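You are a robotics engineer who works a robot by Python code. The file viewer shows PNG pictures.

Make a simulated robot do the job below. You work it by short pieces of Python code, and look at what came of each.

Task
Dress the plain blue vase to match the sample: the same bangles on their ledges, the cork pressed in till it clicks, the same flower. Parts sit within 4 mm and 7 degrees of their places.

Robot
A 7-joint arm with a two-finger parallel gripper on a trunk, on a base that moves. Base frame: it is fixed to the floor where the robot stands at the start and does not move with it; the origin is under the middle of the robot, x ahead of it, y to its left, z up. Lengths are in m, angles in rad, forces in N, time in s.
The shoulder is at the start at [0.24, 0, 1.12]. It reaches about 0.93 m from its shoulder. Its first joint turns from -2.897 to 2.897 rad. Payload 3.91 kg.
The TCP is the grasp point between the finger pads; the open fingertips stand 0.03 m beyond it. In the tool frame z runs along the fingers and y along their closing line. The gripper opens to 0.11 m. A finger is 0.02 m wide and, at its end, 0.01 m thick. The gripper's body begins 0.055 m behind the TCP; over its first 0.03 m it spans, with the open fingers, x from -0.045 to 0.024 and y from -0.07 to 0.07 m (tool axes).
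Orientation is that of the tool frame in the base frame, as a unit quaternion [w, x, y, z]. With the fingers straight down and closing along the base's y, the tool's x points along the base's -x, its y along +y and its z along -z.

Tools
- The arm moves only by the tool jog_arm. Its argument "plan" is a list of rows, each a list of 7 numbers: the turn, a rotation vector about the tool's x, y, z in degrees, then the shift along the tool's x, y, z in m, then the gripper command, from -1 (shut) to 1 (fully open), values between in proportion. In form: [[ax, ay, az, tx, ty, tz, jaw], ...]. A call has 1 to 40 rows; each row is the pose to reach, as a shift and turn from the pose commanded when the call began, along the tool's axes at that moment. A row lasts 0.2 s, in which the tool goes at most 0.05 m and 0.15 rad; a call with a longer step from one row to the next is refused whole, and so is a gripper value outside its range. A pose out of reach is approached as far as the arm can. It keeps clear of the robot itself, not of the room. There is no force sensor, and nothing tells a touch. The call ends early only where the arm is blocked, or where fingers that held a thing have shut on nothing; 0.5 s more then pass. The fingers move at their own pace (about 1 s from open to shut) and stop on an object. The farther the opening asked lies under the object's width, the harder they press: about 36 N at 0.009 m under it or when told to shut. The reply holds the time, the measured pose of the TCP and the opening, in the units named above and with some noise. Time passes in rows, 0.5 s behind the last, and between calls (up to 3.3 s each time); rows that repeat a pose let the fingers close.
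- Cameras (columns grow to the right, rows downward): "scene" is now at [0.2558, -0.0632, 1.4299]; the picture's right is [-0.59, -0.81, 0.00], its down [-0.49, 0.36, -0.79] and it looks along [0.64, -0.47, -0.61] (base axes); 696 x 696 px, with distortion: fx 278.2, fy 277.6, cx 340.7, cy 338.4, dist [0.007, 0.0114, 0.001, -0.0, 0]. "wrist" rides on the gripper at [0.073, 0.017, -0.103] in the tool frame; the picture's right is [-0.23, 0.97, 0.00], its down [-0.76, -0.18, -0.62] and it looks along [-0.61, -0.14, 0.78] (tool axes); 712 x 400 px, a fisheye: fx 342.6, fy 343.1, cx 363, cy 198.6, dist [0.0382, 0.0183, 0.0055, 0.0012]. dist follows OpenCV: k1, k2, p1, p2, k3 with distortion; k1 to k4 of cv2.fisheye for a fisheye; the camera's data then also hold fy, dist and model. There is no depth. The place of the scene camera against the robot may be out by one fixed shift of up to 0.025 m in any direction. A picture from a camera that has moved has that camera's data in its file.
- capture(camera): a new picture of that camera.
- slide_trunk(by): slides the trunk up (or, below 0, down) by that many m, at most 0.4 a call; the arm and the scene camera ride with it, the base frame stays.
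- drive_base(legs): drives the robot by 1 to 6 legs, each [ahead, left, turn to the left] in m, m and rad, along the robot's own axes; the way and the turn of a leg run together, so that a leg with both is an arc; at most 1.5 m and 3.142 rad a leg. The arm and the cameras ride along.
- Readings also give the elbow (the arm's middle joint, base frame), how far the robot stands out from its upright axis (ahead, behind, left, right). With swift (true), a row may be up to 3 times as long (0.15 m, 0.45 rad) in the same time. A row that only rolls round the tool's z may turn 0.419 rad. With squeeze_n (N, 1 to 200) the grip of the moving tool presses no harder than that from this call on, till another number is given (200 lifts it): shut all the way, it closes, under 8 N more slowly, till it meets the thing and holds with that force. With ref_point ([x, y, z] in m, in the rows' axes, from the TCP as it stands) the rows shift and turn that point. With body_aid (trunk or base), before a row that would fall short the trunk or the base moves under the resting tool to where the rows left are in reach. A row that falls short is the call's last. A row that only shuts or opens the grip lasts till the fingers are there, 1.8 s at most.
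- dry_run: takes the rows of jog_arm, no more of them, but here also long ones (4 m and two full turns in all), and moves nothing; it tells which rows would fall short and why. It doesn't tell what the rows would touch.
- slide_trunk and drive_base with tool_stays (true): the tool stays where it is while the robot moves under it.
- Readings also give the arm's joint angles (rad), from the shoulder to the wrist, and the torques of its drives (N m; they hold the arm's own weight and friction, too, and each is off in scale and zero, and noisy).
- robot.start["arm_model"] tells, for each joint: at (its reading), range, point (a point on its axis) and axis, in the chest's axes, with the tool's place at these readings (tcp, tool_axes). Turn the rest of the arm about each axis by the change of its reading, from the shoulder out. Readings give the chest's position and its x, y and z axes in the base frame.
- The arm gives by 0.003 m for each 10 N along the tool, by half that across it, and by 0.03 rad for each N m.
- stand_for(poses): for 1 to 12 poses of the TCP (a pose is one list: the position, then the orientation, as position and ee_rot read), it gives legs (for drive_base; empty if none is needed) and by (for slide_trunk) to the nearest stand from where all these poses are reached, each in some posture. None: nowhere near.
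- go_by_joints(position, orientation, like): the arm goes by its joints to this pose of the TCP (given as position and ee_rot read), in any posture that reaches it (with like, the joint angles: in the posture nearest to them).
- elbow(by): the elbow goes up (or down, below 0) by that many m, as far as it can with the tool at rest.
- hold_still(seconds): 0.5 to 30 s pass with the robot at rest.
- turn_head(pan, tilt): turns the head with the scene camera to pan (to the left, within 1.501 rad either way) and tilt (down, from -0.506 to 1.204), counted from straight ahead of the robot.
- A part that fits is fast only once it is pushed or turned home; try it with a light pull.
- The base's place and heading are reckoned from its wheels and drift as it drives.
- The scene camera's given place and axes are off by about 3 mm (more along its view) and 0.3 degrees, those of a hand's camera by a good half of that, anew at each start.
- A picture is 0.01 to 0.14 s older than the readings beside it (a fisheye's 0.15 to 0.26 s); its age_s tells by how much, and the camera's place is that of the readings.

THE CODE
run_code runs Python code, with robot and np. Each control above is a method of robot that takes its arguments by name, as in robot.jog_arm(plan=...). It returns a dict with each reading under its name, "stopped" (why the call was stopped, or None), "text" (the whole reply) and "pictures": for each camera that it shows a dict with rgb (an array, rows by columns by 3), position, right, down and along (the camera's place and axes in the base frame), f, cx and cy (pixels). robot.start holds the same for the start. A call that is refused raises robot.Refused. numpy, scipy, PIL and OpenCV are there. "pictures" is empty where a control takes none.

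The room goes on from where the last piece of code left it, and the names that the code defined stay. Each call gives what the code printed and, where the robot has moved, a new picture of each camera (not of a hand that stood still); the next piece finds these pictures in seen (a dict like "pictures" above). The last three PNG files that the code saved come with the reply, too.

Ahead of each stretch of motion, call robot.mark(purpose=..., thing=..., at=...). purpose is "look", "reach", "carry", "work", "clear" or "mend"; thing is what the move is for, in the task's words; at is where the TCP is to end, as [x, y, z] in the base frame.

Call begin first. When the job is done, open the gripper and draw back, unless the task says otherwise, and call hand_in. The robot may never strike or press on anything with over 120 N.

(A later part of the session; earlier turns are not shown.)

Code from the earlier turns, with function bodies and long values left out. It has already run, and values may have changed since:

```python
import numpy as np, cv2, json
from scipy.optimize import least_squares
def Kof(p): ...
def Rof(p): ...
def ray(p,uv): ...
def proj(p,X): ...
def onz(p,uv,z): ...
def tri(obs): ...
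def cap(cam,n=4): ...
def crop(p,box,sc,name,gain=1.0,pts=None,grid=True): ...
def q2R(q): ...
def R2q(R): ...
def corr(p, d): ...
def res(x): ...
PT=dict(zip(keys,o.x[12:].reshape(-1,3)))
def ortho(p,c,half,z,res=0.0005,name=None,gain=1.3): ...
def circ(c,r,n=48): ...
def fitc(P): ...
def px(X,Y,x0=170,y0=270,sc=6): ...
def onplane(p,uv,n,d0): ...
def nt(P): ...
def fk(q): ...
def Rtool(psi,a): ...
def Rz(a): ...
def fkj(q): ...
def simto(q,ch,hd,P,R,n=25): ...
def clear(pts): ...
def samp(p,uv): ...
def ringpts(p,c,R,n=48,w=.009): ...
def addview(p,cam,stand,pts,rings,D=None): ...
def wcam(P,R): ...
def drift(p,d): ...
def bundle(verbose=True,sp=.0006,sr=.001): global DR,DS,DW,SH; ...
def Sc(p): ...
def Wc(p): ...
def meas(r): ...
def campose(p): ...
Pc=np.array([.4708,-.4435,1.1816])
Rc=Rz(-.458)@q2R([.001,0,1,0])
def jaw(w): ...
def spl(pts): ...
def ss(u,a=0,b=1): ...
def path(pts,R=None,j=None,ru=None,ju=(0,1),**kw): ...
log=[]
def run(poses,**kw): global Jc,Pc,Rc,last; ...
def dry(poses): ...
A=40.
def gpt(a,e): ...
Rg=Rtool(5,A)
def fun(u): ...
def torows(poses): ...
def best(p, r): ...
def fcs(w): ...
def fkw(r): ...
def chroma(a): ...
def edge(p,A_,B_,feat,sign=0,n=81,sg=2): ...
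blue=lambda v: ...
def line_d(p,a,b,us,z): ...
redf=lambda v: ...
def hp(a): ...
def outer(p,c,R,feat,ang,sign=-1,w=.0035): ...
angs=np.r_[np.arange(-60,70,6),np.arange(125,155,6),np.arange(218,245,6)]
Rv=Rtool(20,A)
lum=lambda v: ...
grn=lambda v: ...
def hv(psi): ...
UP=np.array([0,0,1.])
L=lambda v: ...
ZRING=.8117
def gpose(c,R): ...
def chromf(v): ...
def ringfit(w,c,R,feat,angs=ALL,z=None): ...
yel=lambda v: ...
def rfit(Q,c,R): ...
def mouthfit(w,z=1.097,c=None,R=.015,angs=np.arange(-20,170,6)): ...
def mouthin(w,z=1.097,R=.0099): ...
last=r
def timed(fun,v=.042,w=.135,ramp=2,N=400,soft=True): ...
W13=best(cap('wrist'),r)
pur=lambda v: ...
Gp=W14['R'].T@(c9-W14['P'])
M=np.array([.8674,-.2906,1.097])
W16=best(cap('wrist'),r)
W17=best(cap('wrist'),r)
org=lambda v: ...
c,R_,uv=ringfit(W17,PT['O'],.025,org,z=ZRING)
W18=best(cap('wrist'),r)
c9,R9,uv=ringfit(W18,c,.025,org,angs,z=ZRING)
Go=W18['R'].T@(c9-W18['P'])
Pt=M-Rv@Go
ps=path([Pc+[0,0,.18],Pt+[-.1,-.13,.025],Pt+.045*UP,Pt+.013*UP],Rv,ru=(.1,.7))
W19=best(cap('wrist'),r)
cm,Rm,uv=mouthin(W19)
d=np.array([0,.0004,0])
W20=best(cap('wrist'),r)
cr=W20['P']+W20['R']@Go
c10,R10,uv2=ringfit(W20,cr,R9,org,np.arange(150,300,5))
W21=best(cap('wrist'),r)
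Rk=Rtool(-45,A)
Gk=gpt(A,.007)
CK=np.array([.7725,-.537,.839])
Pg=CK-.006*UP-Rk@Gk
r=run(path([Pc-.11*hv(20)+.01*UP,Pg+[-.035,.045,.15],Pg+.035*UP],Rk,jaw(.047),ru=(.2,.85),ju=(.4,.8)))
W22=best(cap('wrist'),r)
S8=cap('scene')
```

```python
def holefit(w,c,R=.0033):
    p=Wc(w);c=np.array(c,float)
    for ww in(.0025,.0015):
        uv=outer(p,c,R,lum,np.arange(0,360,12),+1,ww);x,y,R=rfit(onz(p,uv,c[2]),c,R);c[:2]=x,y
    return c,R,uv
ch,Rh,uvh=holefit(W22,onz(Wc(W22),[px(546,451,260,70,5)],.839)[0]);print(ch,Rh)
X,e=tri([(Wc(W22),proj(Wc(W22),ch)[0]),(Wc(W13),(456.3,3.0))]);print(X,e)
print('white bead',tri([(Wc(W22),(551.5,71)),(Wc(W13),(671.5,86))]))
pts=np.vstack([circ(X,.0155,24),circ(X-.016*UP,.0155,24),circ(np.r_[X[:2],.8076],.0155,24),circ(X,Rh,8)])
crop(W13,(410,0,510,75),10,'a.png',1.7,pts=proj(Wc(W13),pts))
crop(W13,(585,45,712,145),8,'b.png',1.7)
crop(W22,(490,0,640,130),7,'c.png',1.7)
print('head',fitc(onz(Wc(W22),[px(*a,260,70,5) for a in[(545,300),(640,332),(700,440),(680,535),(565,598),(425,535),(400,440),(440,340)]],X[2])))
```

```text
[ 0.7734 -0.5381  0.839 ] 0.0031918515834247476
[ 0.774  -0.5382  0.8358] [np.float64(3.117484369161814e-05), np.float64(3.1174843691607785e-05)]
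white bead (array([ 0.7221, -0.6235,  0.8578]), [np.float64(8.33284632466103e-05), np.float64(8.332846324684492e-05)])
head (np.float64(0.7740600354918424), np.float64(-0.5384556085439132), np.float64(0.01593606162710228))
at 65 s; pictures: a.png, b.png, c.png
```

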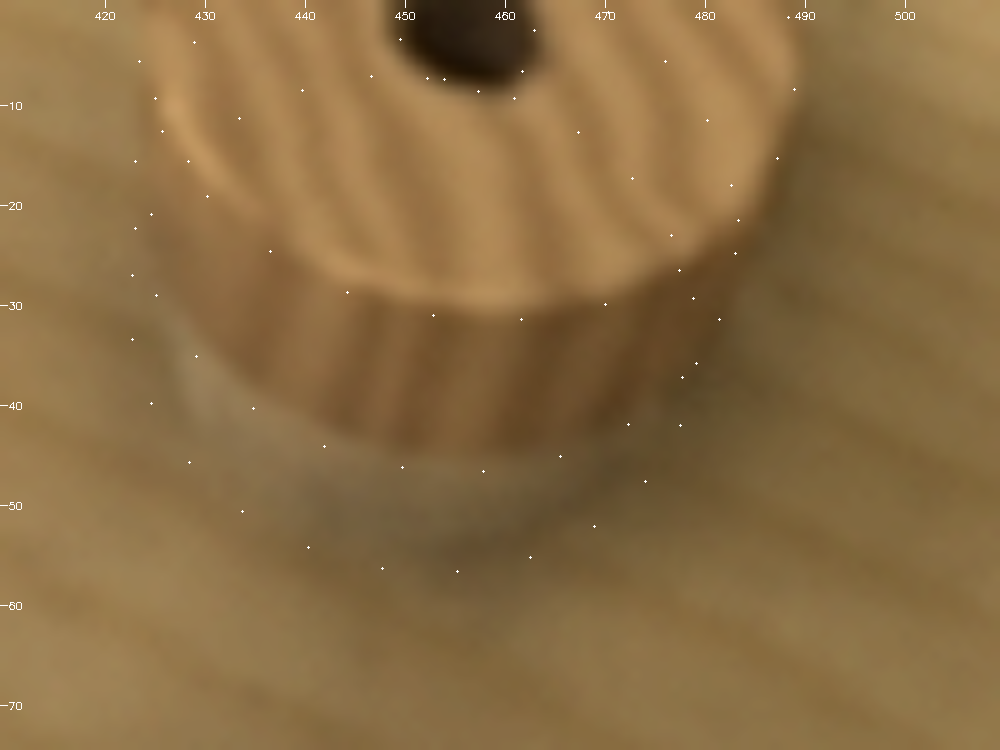

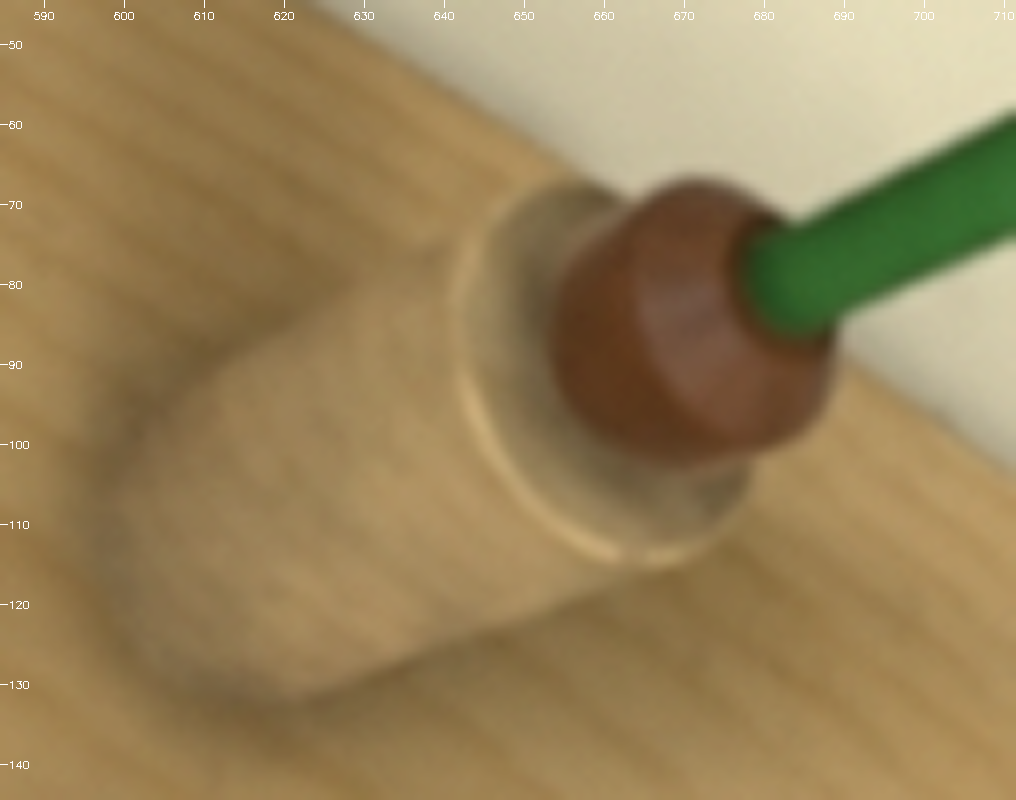

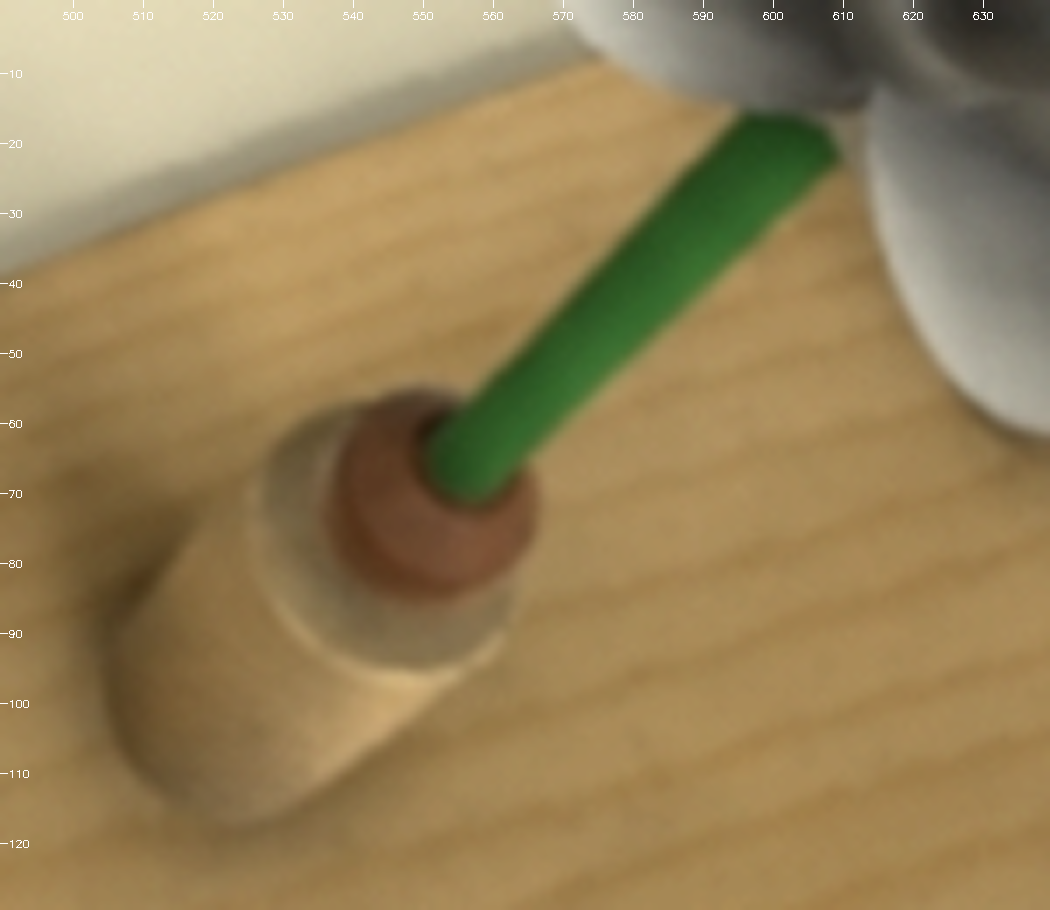

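```python
CK=np.array([.7737,-.5382,.8375]);Pg=CK-.006*UP-Rk@Gk+[.0008,0,.0003]
r=run(path([Pg+.008*UP,Pg],v=.016,soft=False)+[(Pg,Rk,jaw(.018))],squeeze_n=200)
W23=best(cap('wrist'),r)
ch,Rh,uvh=holefit(W23,CK);print(ch,Rh);Gc=W23['R'].T@(ch-W23['P']);print(Gc)
crop(W23,(290,90,450,230),7,'a.png',1.8,pts=np.vstack([uvh,proj(Wc(W23),circ(ch,.0155))]))
```

```text
rows 6 stopped None t 66.9 pos [ 0.7636 -0.5287  0.8534] err mm [-1.8  0.4 -0.8] fk [-0.9 -0.3 -1.3] rot [ 0.18  0.03 -0.13] grip 0.0292
  q [-1.141, 1.368, 1.679, 1.733, 2.033, 0.838, -0.382] tq [0.16, 16.33, -9.38, 1.6, 0.23, -0.77, -0.04] elbow [0.4721, -0.1365, 1.0445] chest [0.084, -0.2911, 1.1204]
[ 0.7742 -0.5387  0.8375] 0.0037844342182542165
[0.0008 0.0003 0.0207]
at 67 s; pictures: scene, wrist, a.png
```

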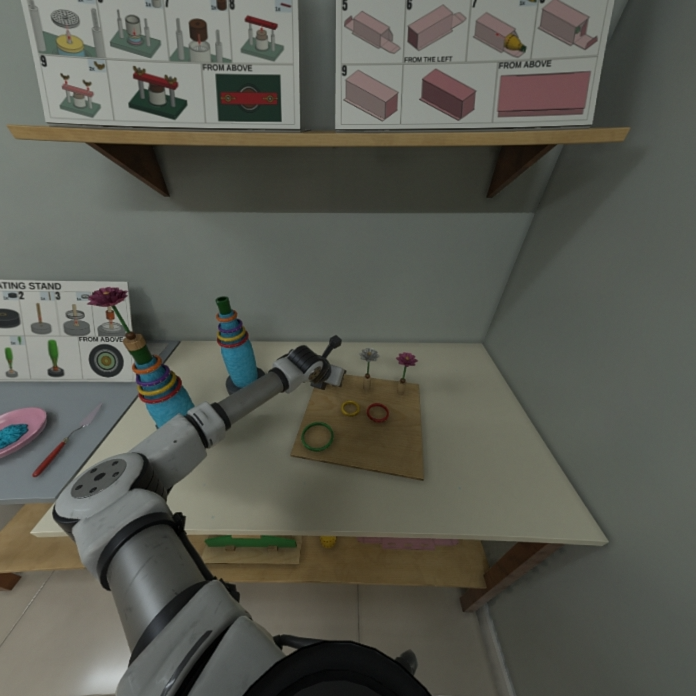

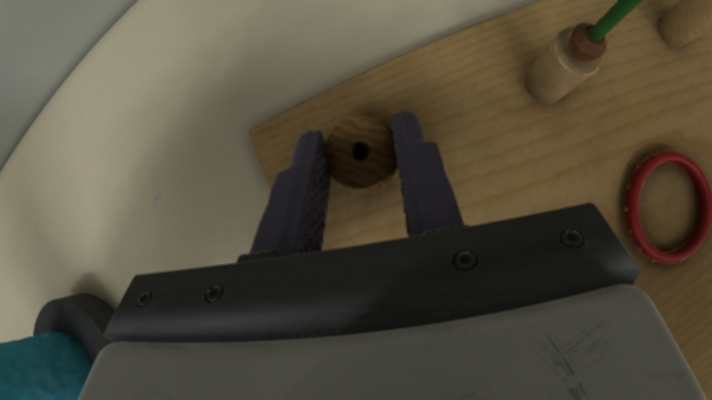

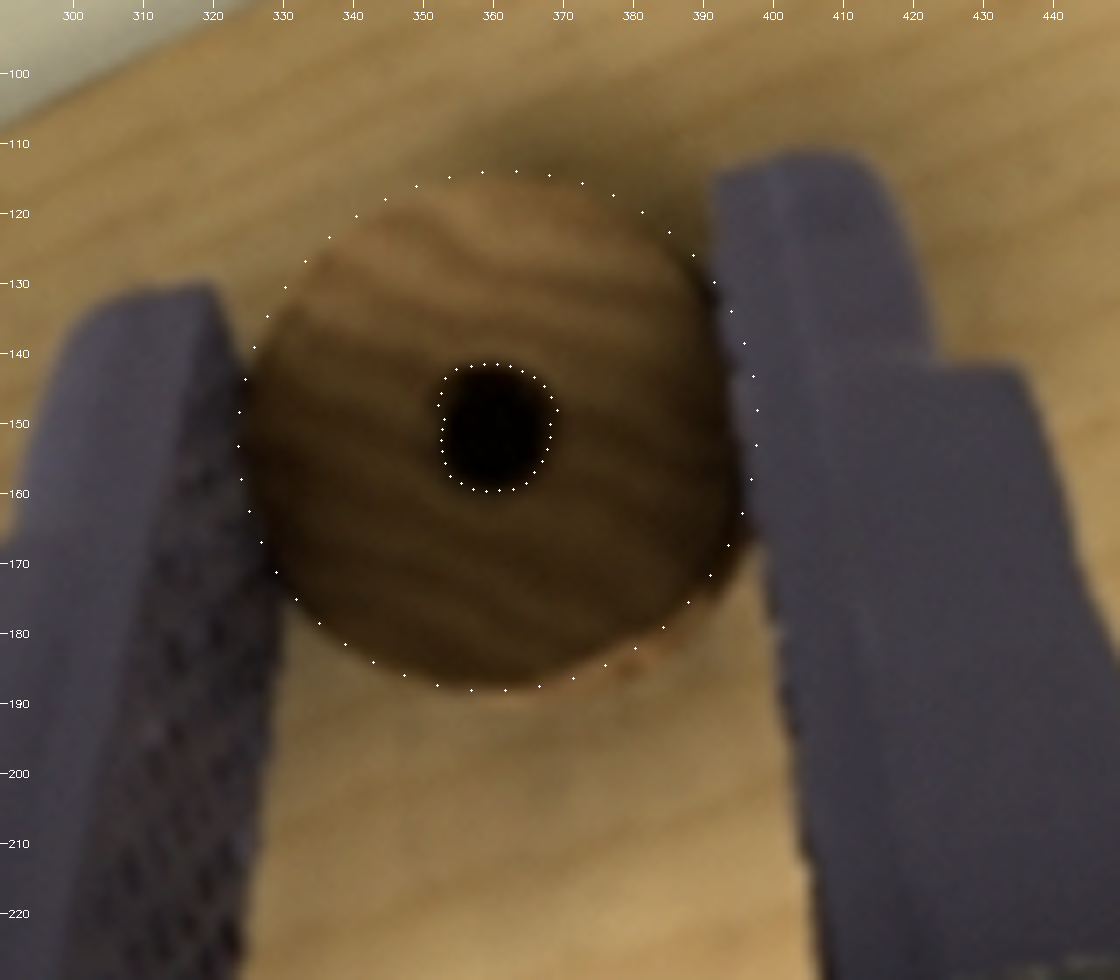

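```python
M=np.array([.8673,-.2905,1.097]);Pt=M-Rv@Gc
robot.mark(purpose='carry',thing='cork',at=L(Pt+.016*UP))
r=run(path([Pc+.04*UP,Pc+.16*UP,Pt+[-.04,-.09,.065],Pt+.075*UP,Pt+.048*UP],Rv,ru=(.27,.85),ramp=3))
W24=best(cap('wrist'),r);ct=W24['P']+W24['R']@Gc;ch,Rh,uvh=holefit(W24,ct);print(ct,ch)
crop(W24,(290,90,450,240),7,'a.png',1.6,pts=np.vstack([uvh,proj(Wc(W24),circ(M,.015))]))
S24=cap('scene');crop(S24,(195,265,255,325),14,'b.png',1.7)
```

```text
rows 17 stopped None t 70.6 pos [ 0.8545 -0.2955  1.1603] err mm [ 0.3 -0.5 -0. ] fk [ 0.   1.4 -0.1] rot [-0.1   0.2  -0.28] grip 0.0292
  q [-1.208, 1.901, 1.426, 1.426, 1.866, 1.408, -1.07] tq [0.15, 17.92, -8.57, -2.38, 0.62, -0.47, -0.01] elbow [0.4451, -0.1291, 1.2436] chest [0.0849, -0.2906, 1.1202]
[ 0.8671 -0.2899  1.1449] [ 0.8667 -0.2891  1.1449]
at 71 s; pictures: scene, wrist, a.png, b.png
```

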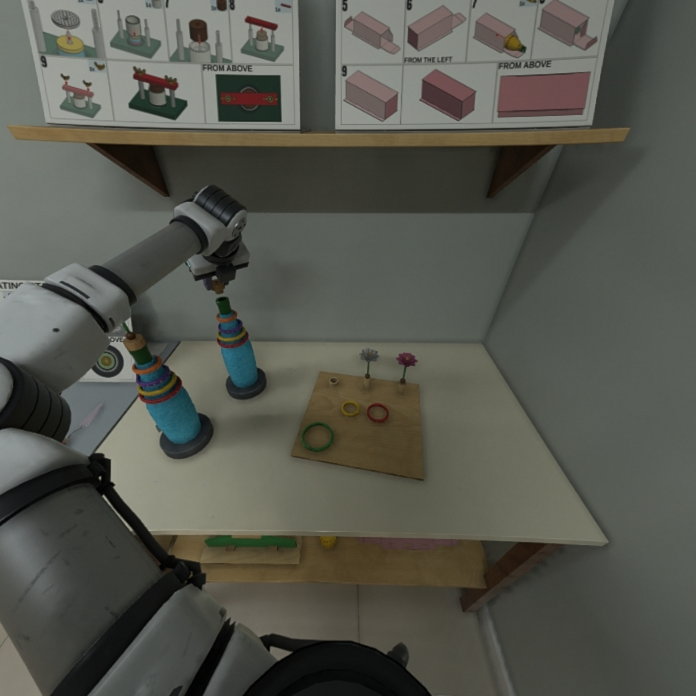

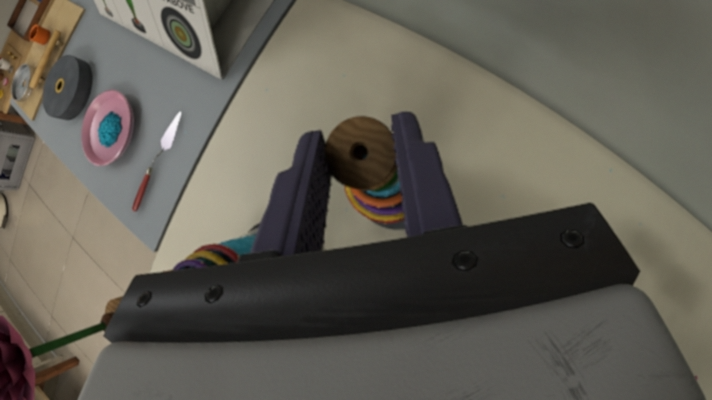

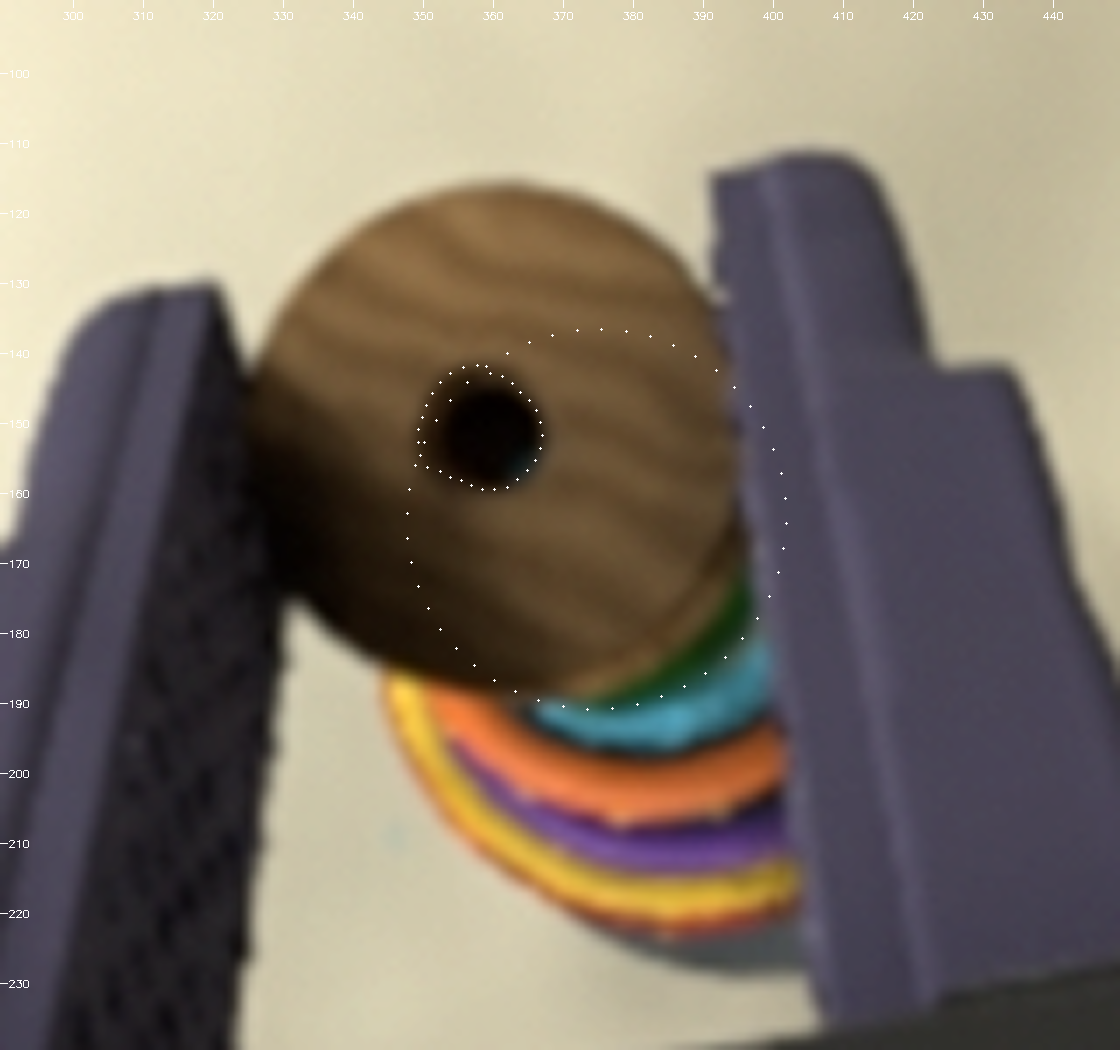

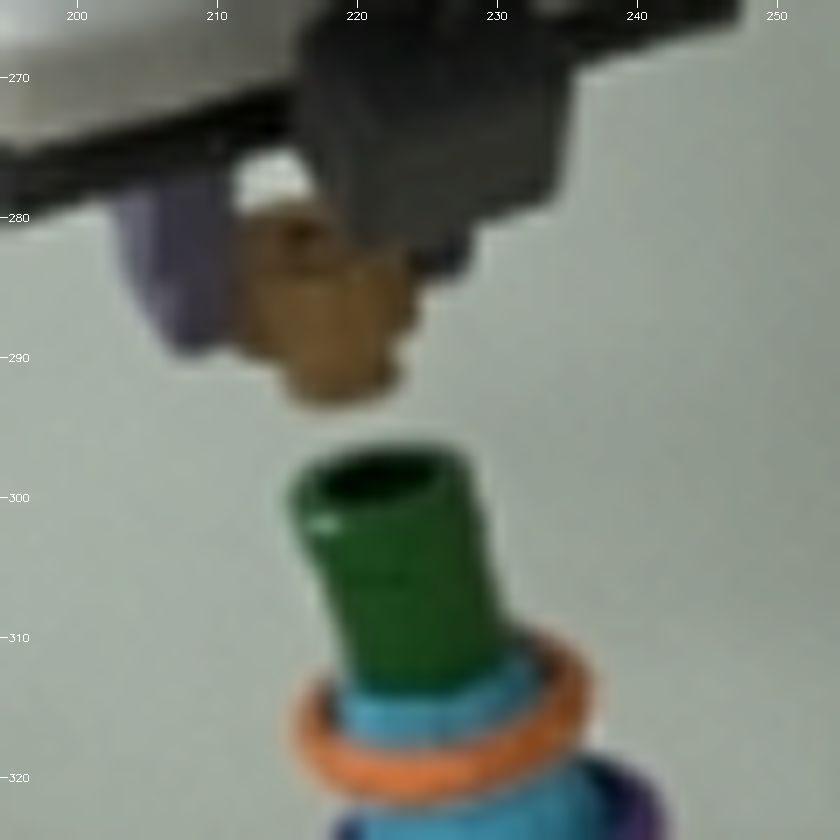

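```python
def fixfit(Q,c,R): return least_squares(lambda x:np.linalg.norm(Q[:,:2]-x,axis=1)-R,c[:2],loss='cauchy',f_scale=.00015,x_scale=.001).x
def corkfit(w,ct):
    uv=outer(Wc(w),ct,.0153,blue,np.r_[np.arange(-40,95,5),np.arange(145,170,4)],+1,.002);x=rfit(onz(Wc(w),uv,ct[2]-.001),ct,.0153);return np.r_[x[:2],ct[2]],x[2],uv
ck,Rk_,uvk=corkfit(W24,ct);print('cork',ck,Rk_);Gc=W24['R'].T@(ck-W24['P']);print(Gc)
def ofit(w,a):
    c=np.r_[M[:2],1.05];uv=outer(Wc(w),c,.025,lambda v:v[:,0],a,-1,.002);return fixfit(onz(Wc(w),uv,1.05),c,.0248),uv
o21,_=ofit(W21,np.arange(165,235,3));o24,uvo=ofit(W24,np.arange(165,235,3));print(o21-mouthin(W21)[0][:2],o21-mouthfit(W21)[0][:2],o24,o24-(o21-mouthin(W21)[0][:2]))
uvm=outer(Wc(W24),M,.015,blue,np.arange(200,255,3),+1,.0012);print(fixfit(onz(Wc(W24),uvm,1.096),M,.015))
uvm21=outer(Wc(W21),M,.015,lambda v:v[:,0]+v[:,2],np.arange(200,255,3),+1,.0012);print(fixfit(onz(Wc(W21),uvm21,1.096),M,.015)-mouthin(W21)[0][:2])
def shifted(S,X,uv):
    p=Sc(S);d=ray(p,[uv])[0];v=X-p['position'];p['position']=p['position']+(v-d*(v@d));return p
Sx=shifted(S24,M,px(376,477,195,265,14))
crop(S24,(195,265,255,325),14,'b.png',1.7,pts=proj(Sx,np.vstack([circ(ck,.0153,24),circ(ck-.016*UP,.0153,24),circ(ck-.028*UP,.009,24),circ(M,.015,24),circ(M,.0097,24)])))
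def force(r,r0):
    J=fkj(np.array(r['joint angles']))[3];Rh=Rz(-.458);dt=np.array(r['joint torques'])-np.array(r0['joint torques'])
    off=Rh.T@(Rc@Gc-.016*UP);Jv=J[:3]+np.cross(J[3:].T,off).T;w=1/np.array([.3,.3,.25,.3,.08,.05,.04])
    return -Rh@np.linalg.lstsq(Jv.T*w[:,None],dt*w,rcond=None)[0]
print('force on board touch',force(log[2][2],log[1][2]))
```

```text
cork [ 0.8668 -0.2897  1.1449] 0.015264591727008855
[0.0006 0.0001 0.0205]
[ 0.0002 -0.0003] [0.0005 0.    ] [ 0.8678 -0.29  ] [ 0.8676 -0.2897]
[ 0.8668 -0.2902]
[-0.0002 -0.0001]
force on board touch [-2.254   0.3635 15.5133]
at 71 s; pictures: b.png
```

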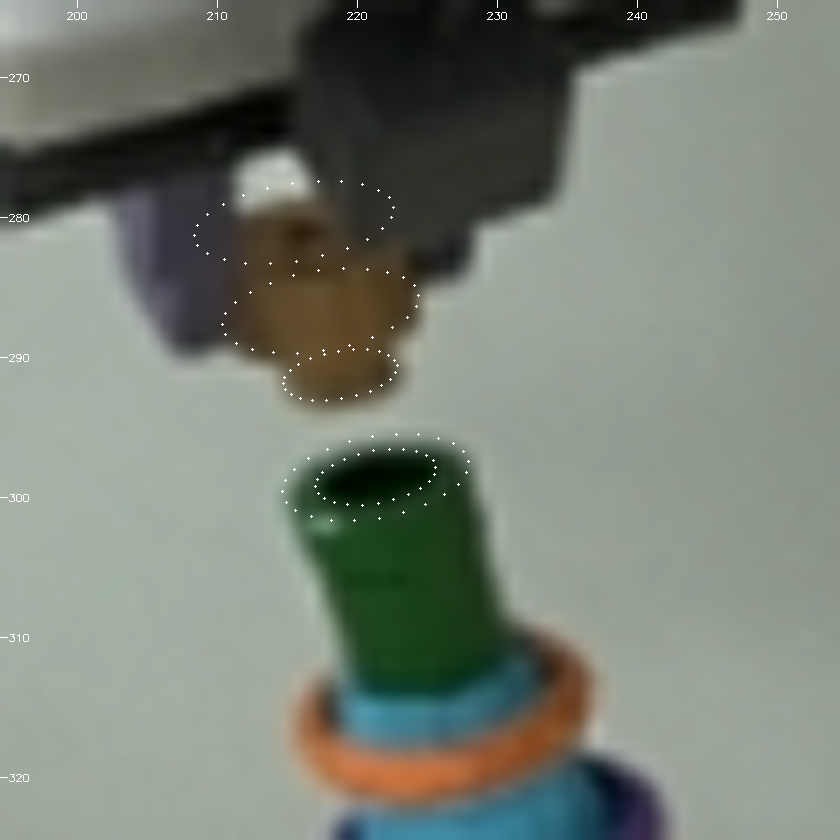

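```python
r0=last;d=np.array([.0009,0,0])
r=run(path([Pc+d-.003*UP,Pc+d-.022*UP],v=.009))
def corkcheck(r):
    global Wk,Sk
    Wk=best(cap('wrist'),r);ct=Wk['P']+Wk['R']@Gc;ck,Rk_,uvk=corkfit(Wk,ct);o,uvo=ofit(Wk,np.arange(165,235,3))
    print('F',force(r,r0),'ct',ct,'cork',ck,Rk_,'mouth by orange',o-[.0003,-.0002],'off',o-[.0003,-.0002]-ck[:2])
    crop(Wk,(290,90,450,240),6,'a.png',1.6,pts=np.vstack([uvk,uvo]))
    Sk=cap('scene');crop(Sk,(195,270,255,330),14,'b.png',1.7)
corkcheck(r)
```

```text
rows 6 stopped None t 71.9 pos [ 0.8566 -0.296   1.1388] err mm [ 1.5 -1.   0.5] fk [ 0.3  1.7 -1.2] rot [-0.21  0.22 -0.34] grip 0.0292
  q [-1.215, 1.873, 1.45, 1.454, 1.892, 1.386, -1.094] tq [-0.1, 17.93, -8.65, -1.87, 0.73, -0.49, -0.01] elbow [0.4468, -0.1249, 1.2321] chest [0.0849, -0.2906, 1.1202]
F [-0.1323 -0.1047 -0.2013] ct [ 0.8686 -0.2898  1.1222] cork [ 0.8686 -0.2898  1.1222] 0.015283055341457134 mouth by orange [ 0.8679 -0.2901] off [-0.0006 -0.0003]
at 72 s; pictures: scene, wrist, a.png, b.png
```

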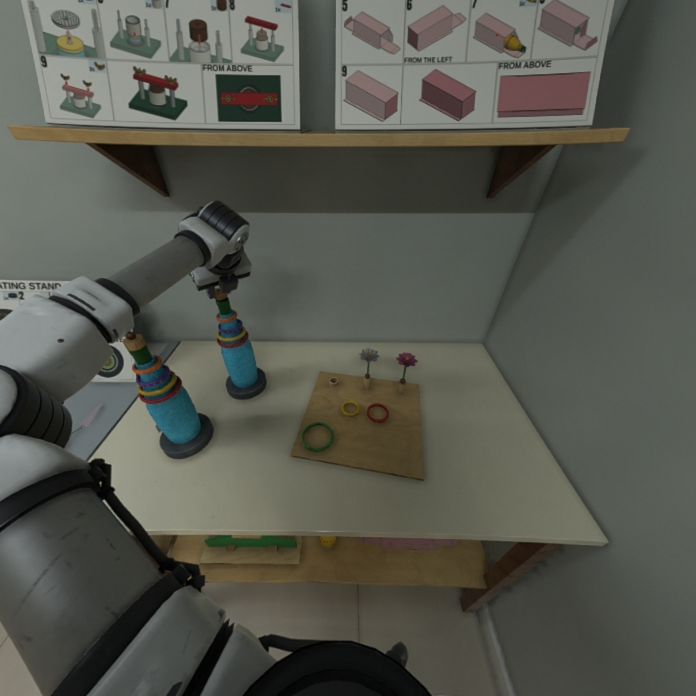

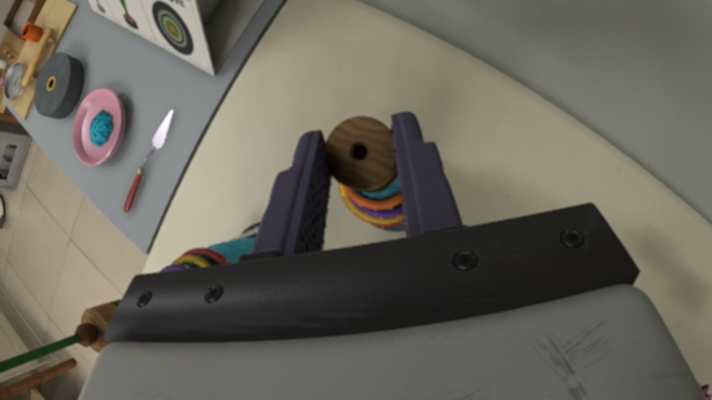

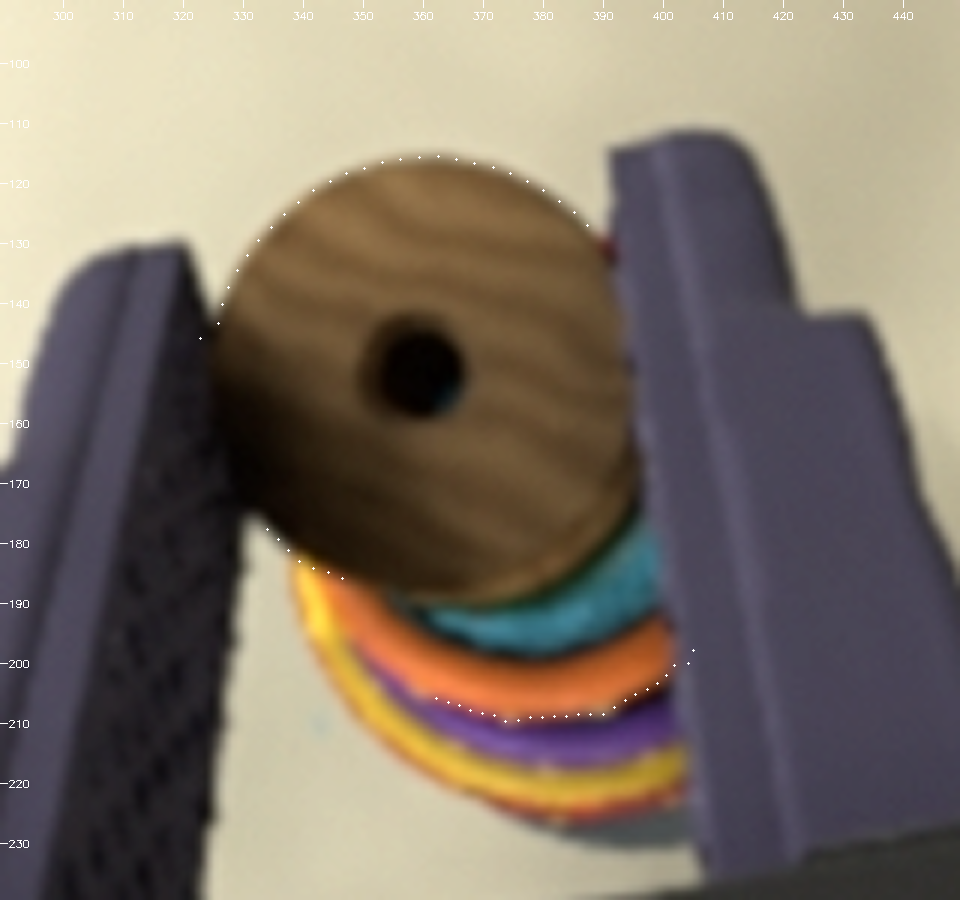

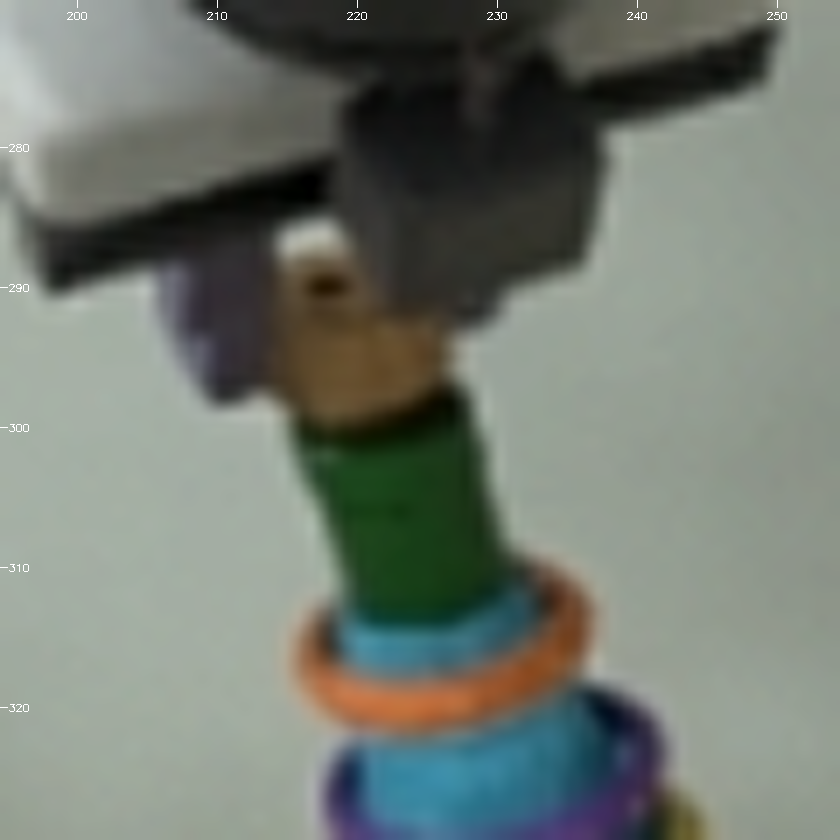

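```python
r0=last;Pin=Pc.copy()+[-.0004,0,0]
robot.mark(purpose='work',thing='cork',at=L(Pin-.014*UP))
r=run(path([Pin-.014*UP],v=.005))
corkcheck(r)
```

```text
rows 7 stopped None t 73.4 pos [ 0.8554 -0.2957  1.1306] err mm [ 0.7 -0.7  6.3] fk [ 0.4 -1.   4.9] rot [-0.05 -0.52 -0.07] grip 0.0292
  q [-1.216, 1.866, 1.463, 1.475, 1.915, 1.377, -1.122] tq [-0.19, 10.31, -2.5, -0.62, -0.95, 0.38, -0.19] elbow [0.4506, -0.1262, 1.2279] chest [0.0838, -0.2912, 1.1211]
F [-0.7187 -0.2959 14.2644] ct [ 0.868  -0.2912  1.1149] cork [ 0.868  -0.2912  1.1149] 0.015337472026209982 mouth by orange [ 0.8681 -0.2908] off [0.0001 0.0005]
at 73 s; pictures: scene, wrist, a.png, b.png
```

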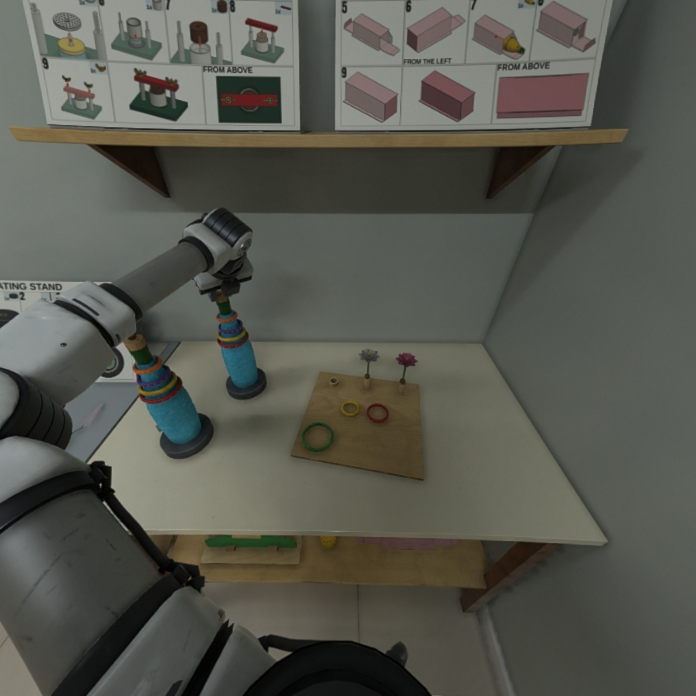

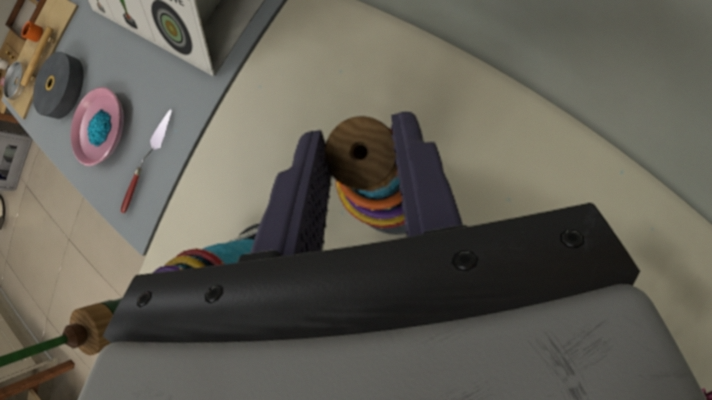

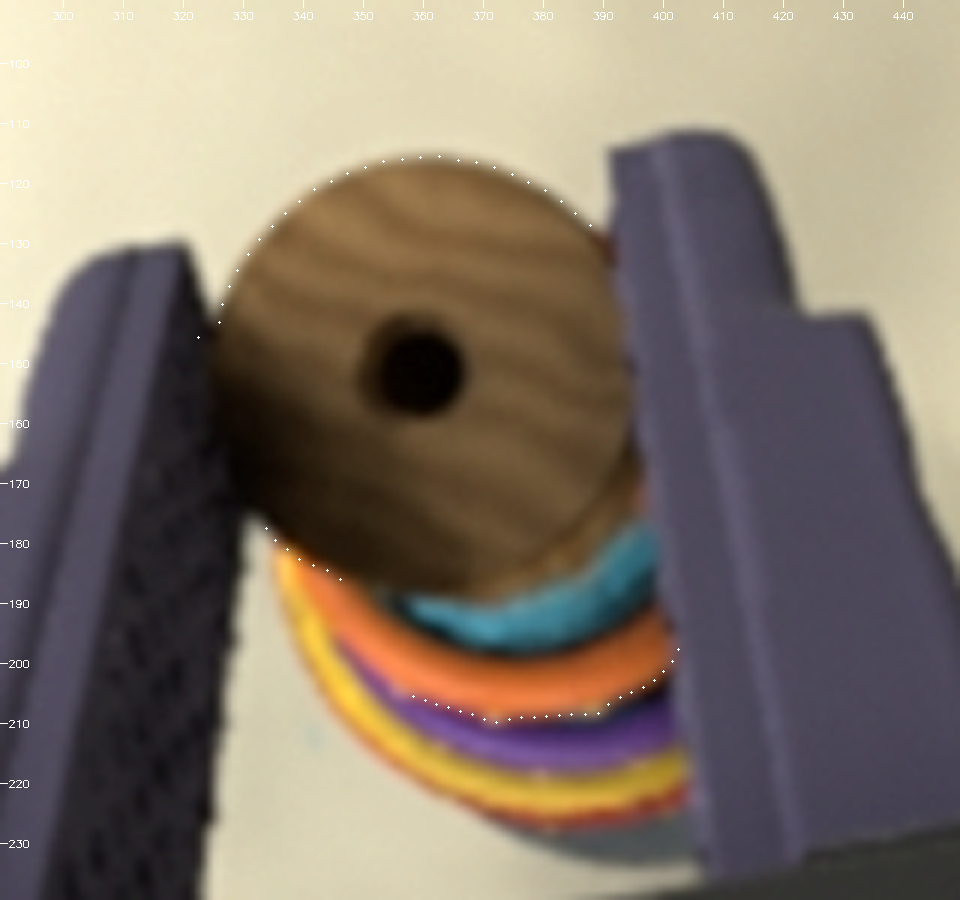

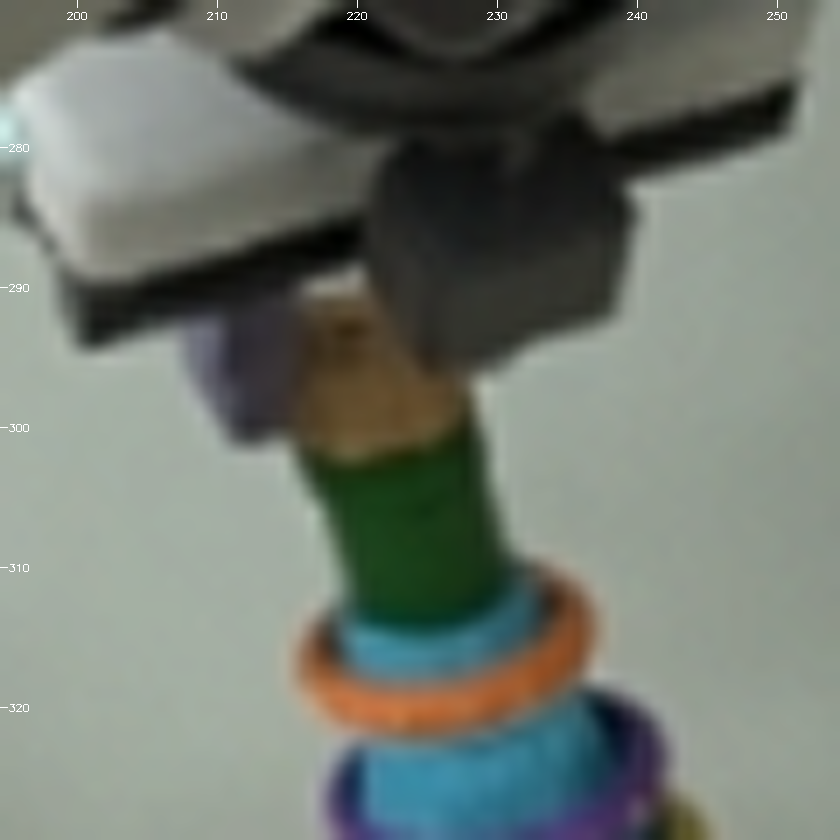

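```python
Wk14,Sk14=Wk,Sk
r=run(path([Pin-.020*UP],v=.004))
corkcheck(r)
```

```text
rows 5 stopped None t 74.5 pos [ 0.855  -0.2957  1.1303] err mm [ 0.3 -0.7 12. ] fk [ 0.6 -0.5  9.4] rot [ 0.17 -1.33 -0.3 ] grip 0.0292
  q [-1.222, 1.862, 1.464, 1.487, 1.929, 1.368, -1.131] tq [-0.47, 6.54, 1.47, 0.83, -2.55, 1.58, -0.1] elbow [0.446, -0.121, 1.2296] chest [0.0834, -0.2912, 1.1212]
F [ 3.7954 -0.5075 22.1503] ct [ 0.8679 -0.2905  1.1138] cork [ 0.868  -0.2905  1.1138] 0.015350085722923984 mouth by orange [ 0.8681 -0.2903] off [0.0001 0.0002]
at 75 s; pictures: scene, wrist, a.png, b.png
```

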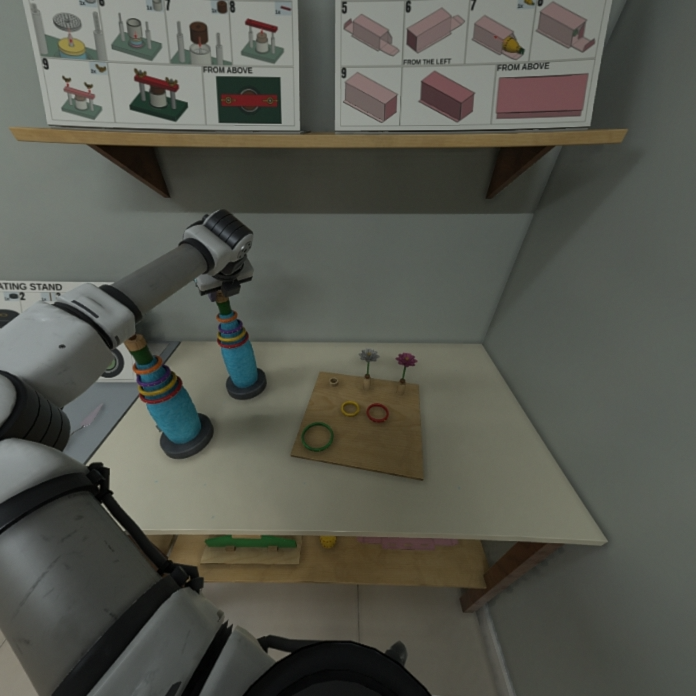

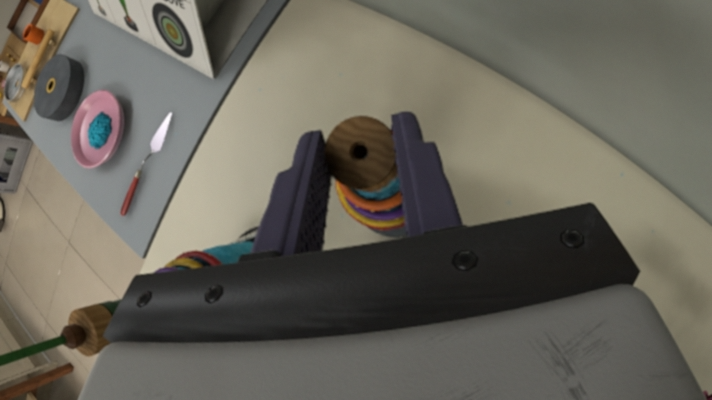

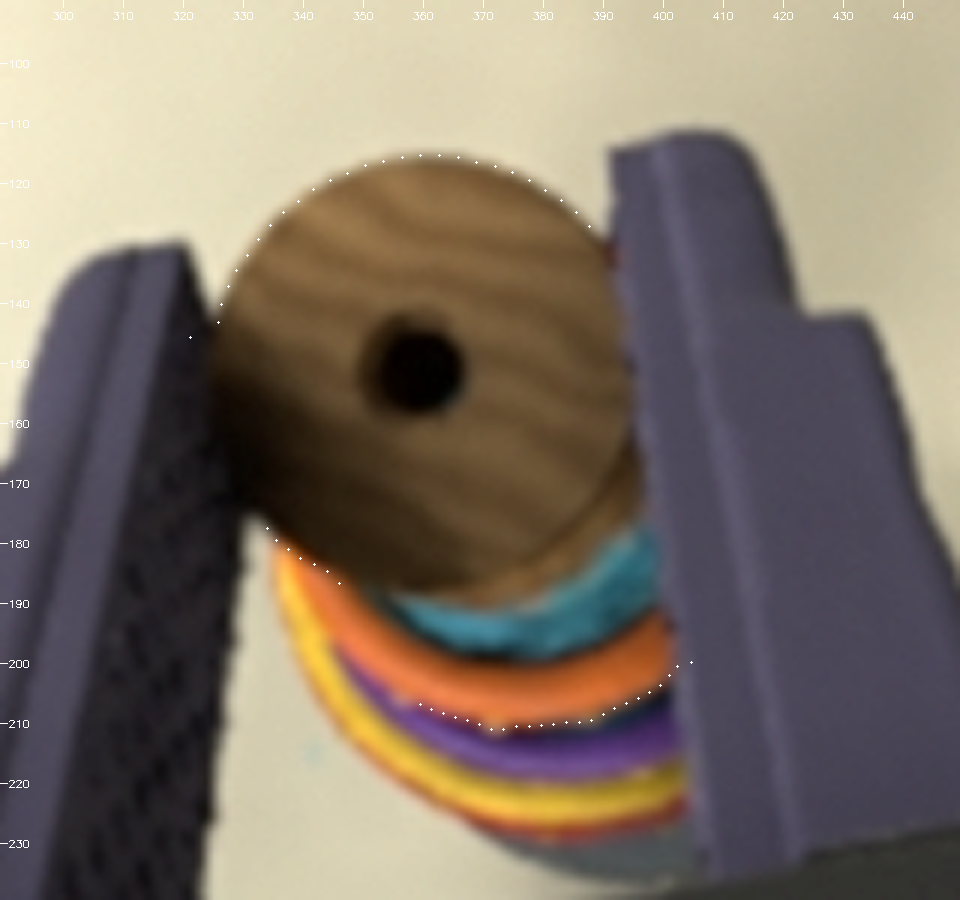

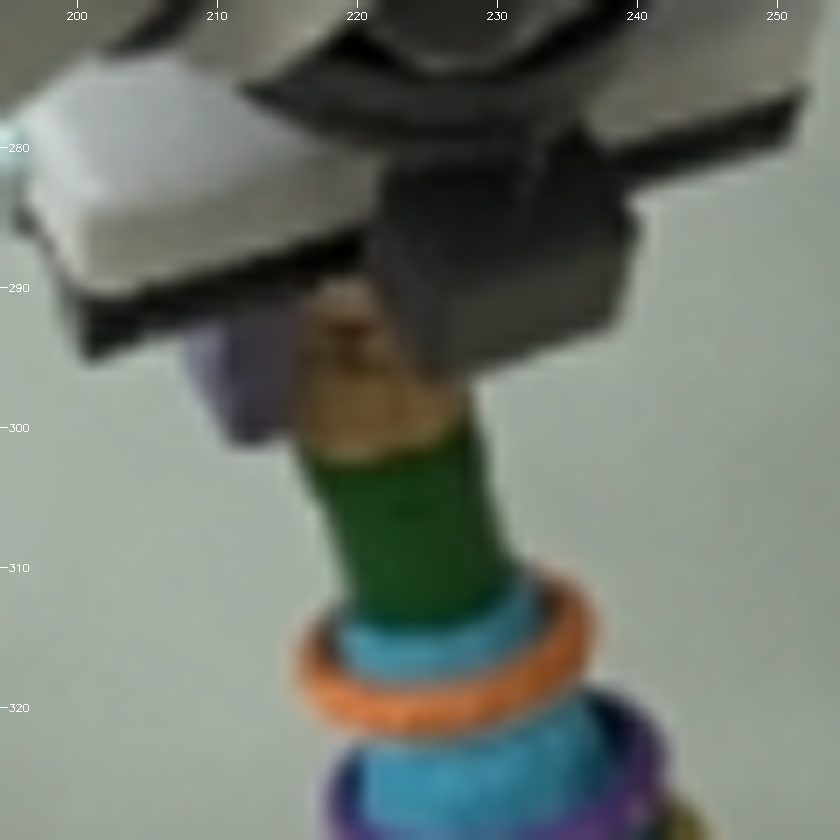

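```python
robot.mark(purpose='work',thing='cork',at=L(Pin-.0055*UP))
r=run(path([Pin-.0055*UP],v=.007))
corkcheck(r)
```

```text
rows 6 stopped None t 75.9 pos [ 0.8543 -0.2963  1.1308] err mm [-0.4 -1.3 -2. ] fk [-0.2  1.6 -1.7] rot [ 0.03 -0.14 -0.14] grip 0.0292
  q [-1.22, 1.868, 1.459, 1.471, 1.906, 1.379, -1.114] tq [-0.93, 20.95, -10.75, -2.73, 1.32, -0.44, -0.04] elbow [0.4462, -0.1254, 1.2297] chest [0.0844, -0.29, 1.1215]
F [ 1.694  -0.9157 -5.4958] ct [ 0.8674 -0.2897  1.1157] cork [ 0.8674 -0.2897  1.1157] 0.015385160688830014 mouth by orange [ 0.8673 -0.2894] off [-0.0002  0.0003]
at 76 s; pictures: scene, wrist, a.png, b.png
```

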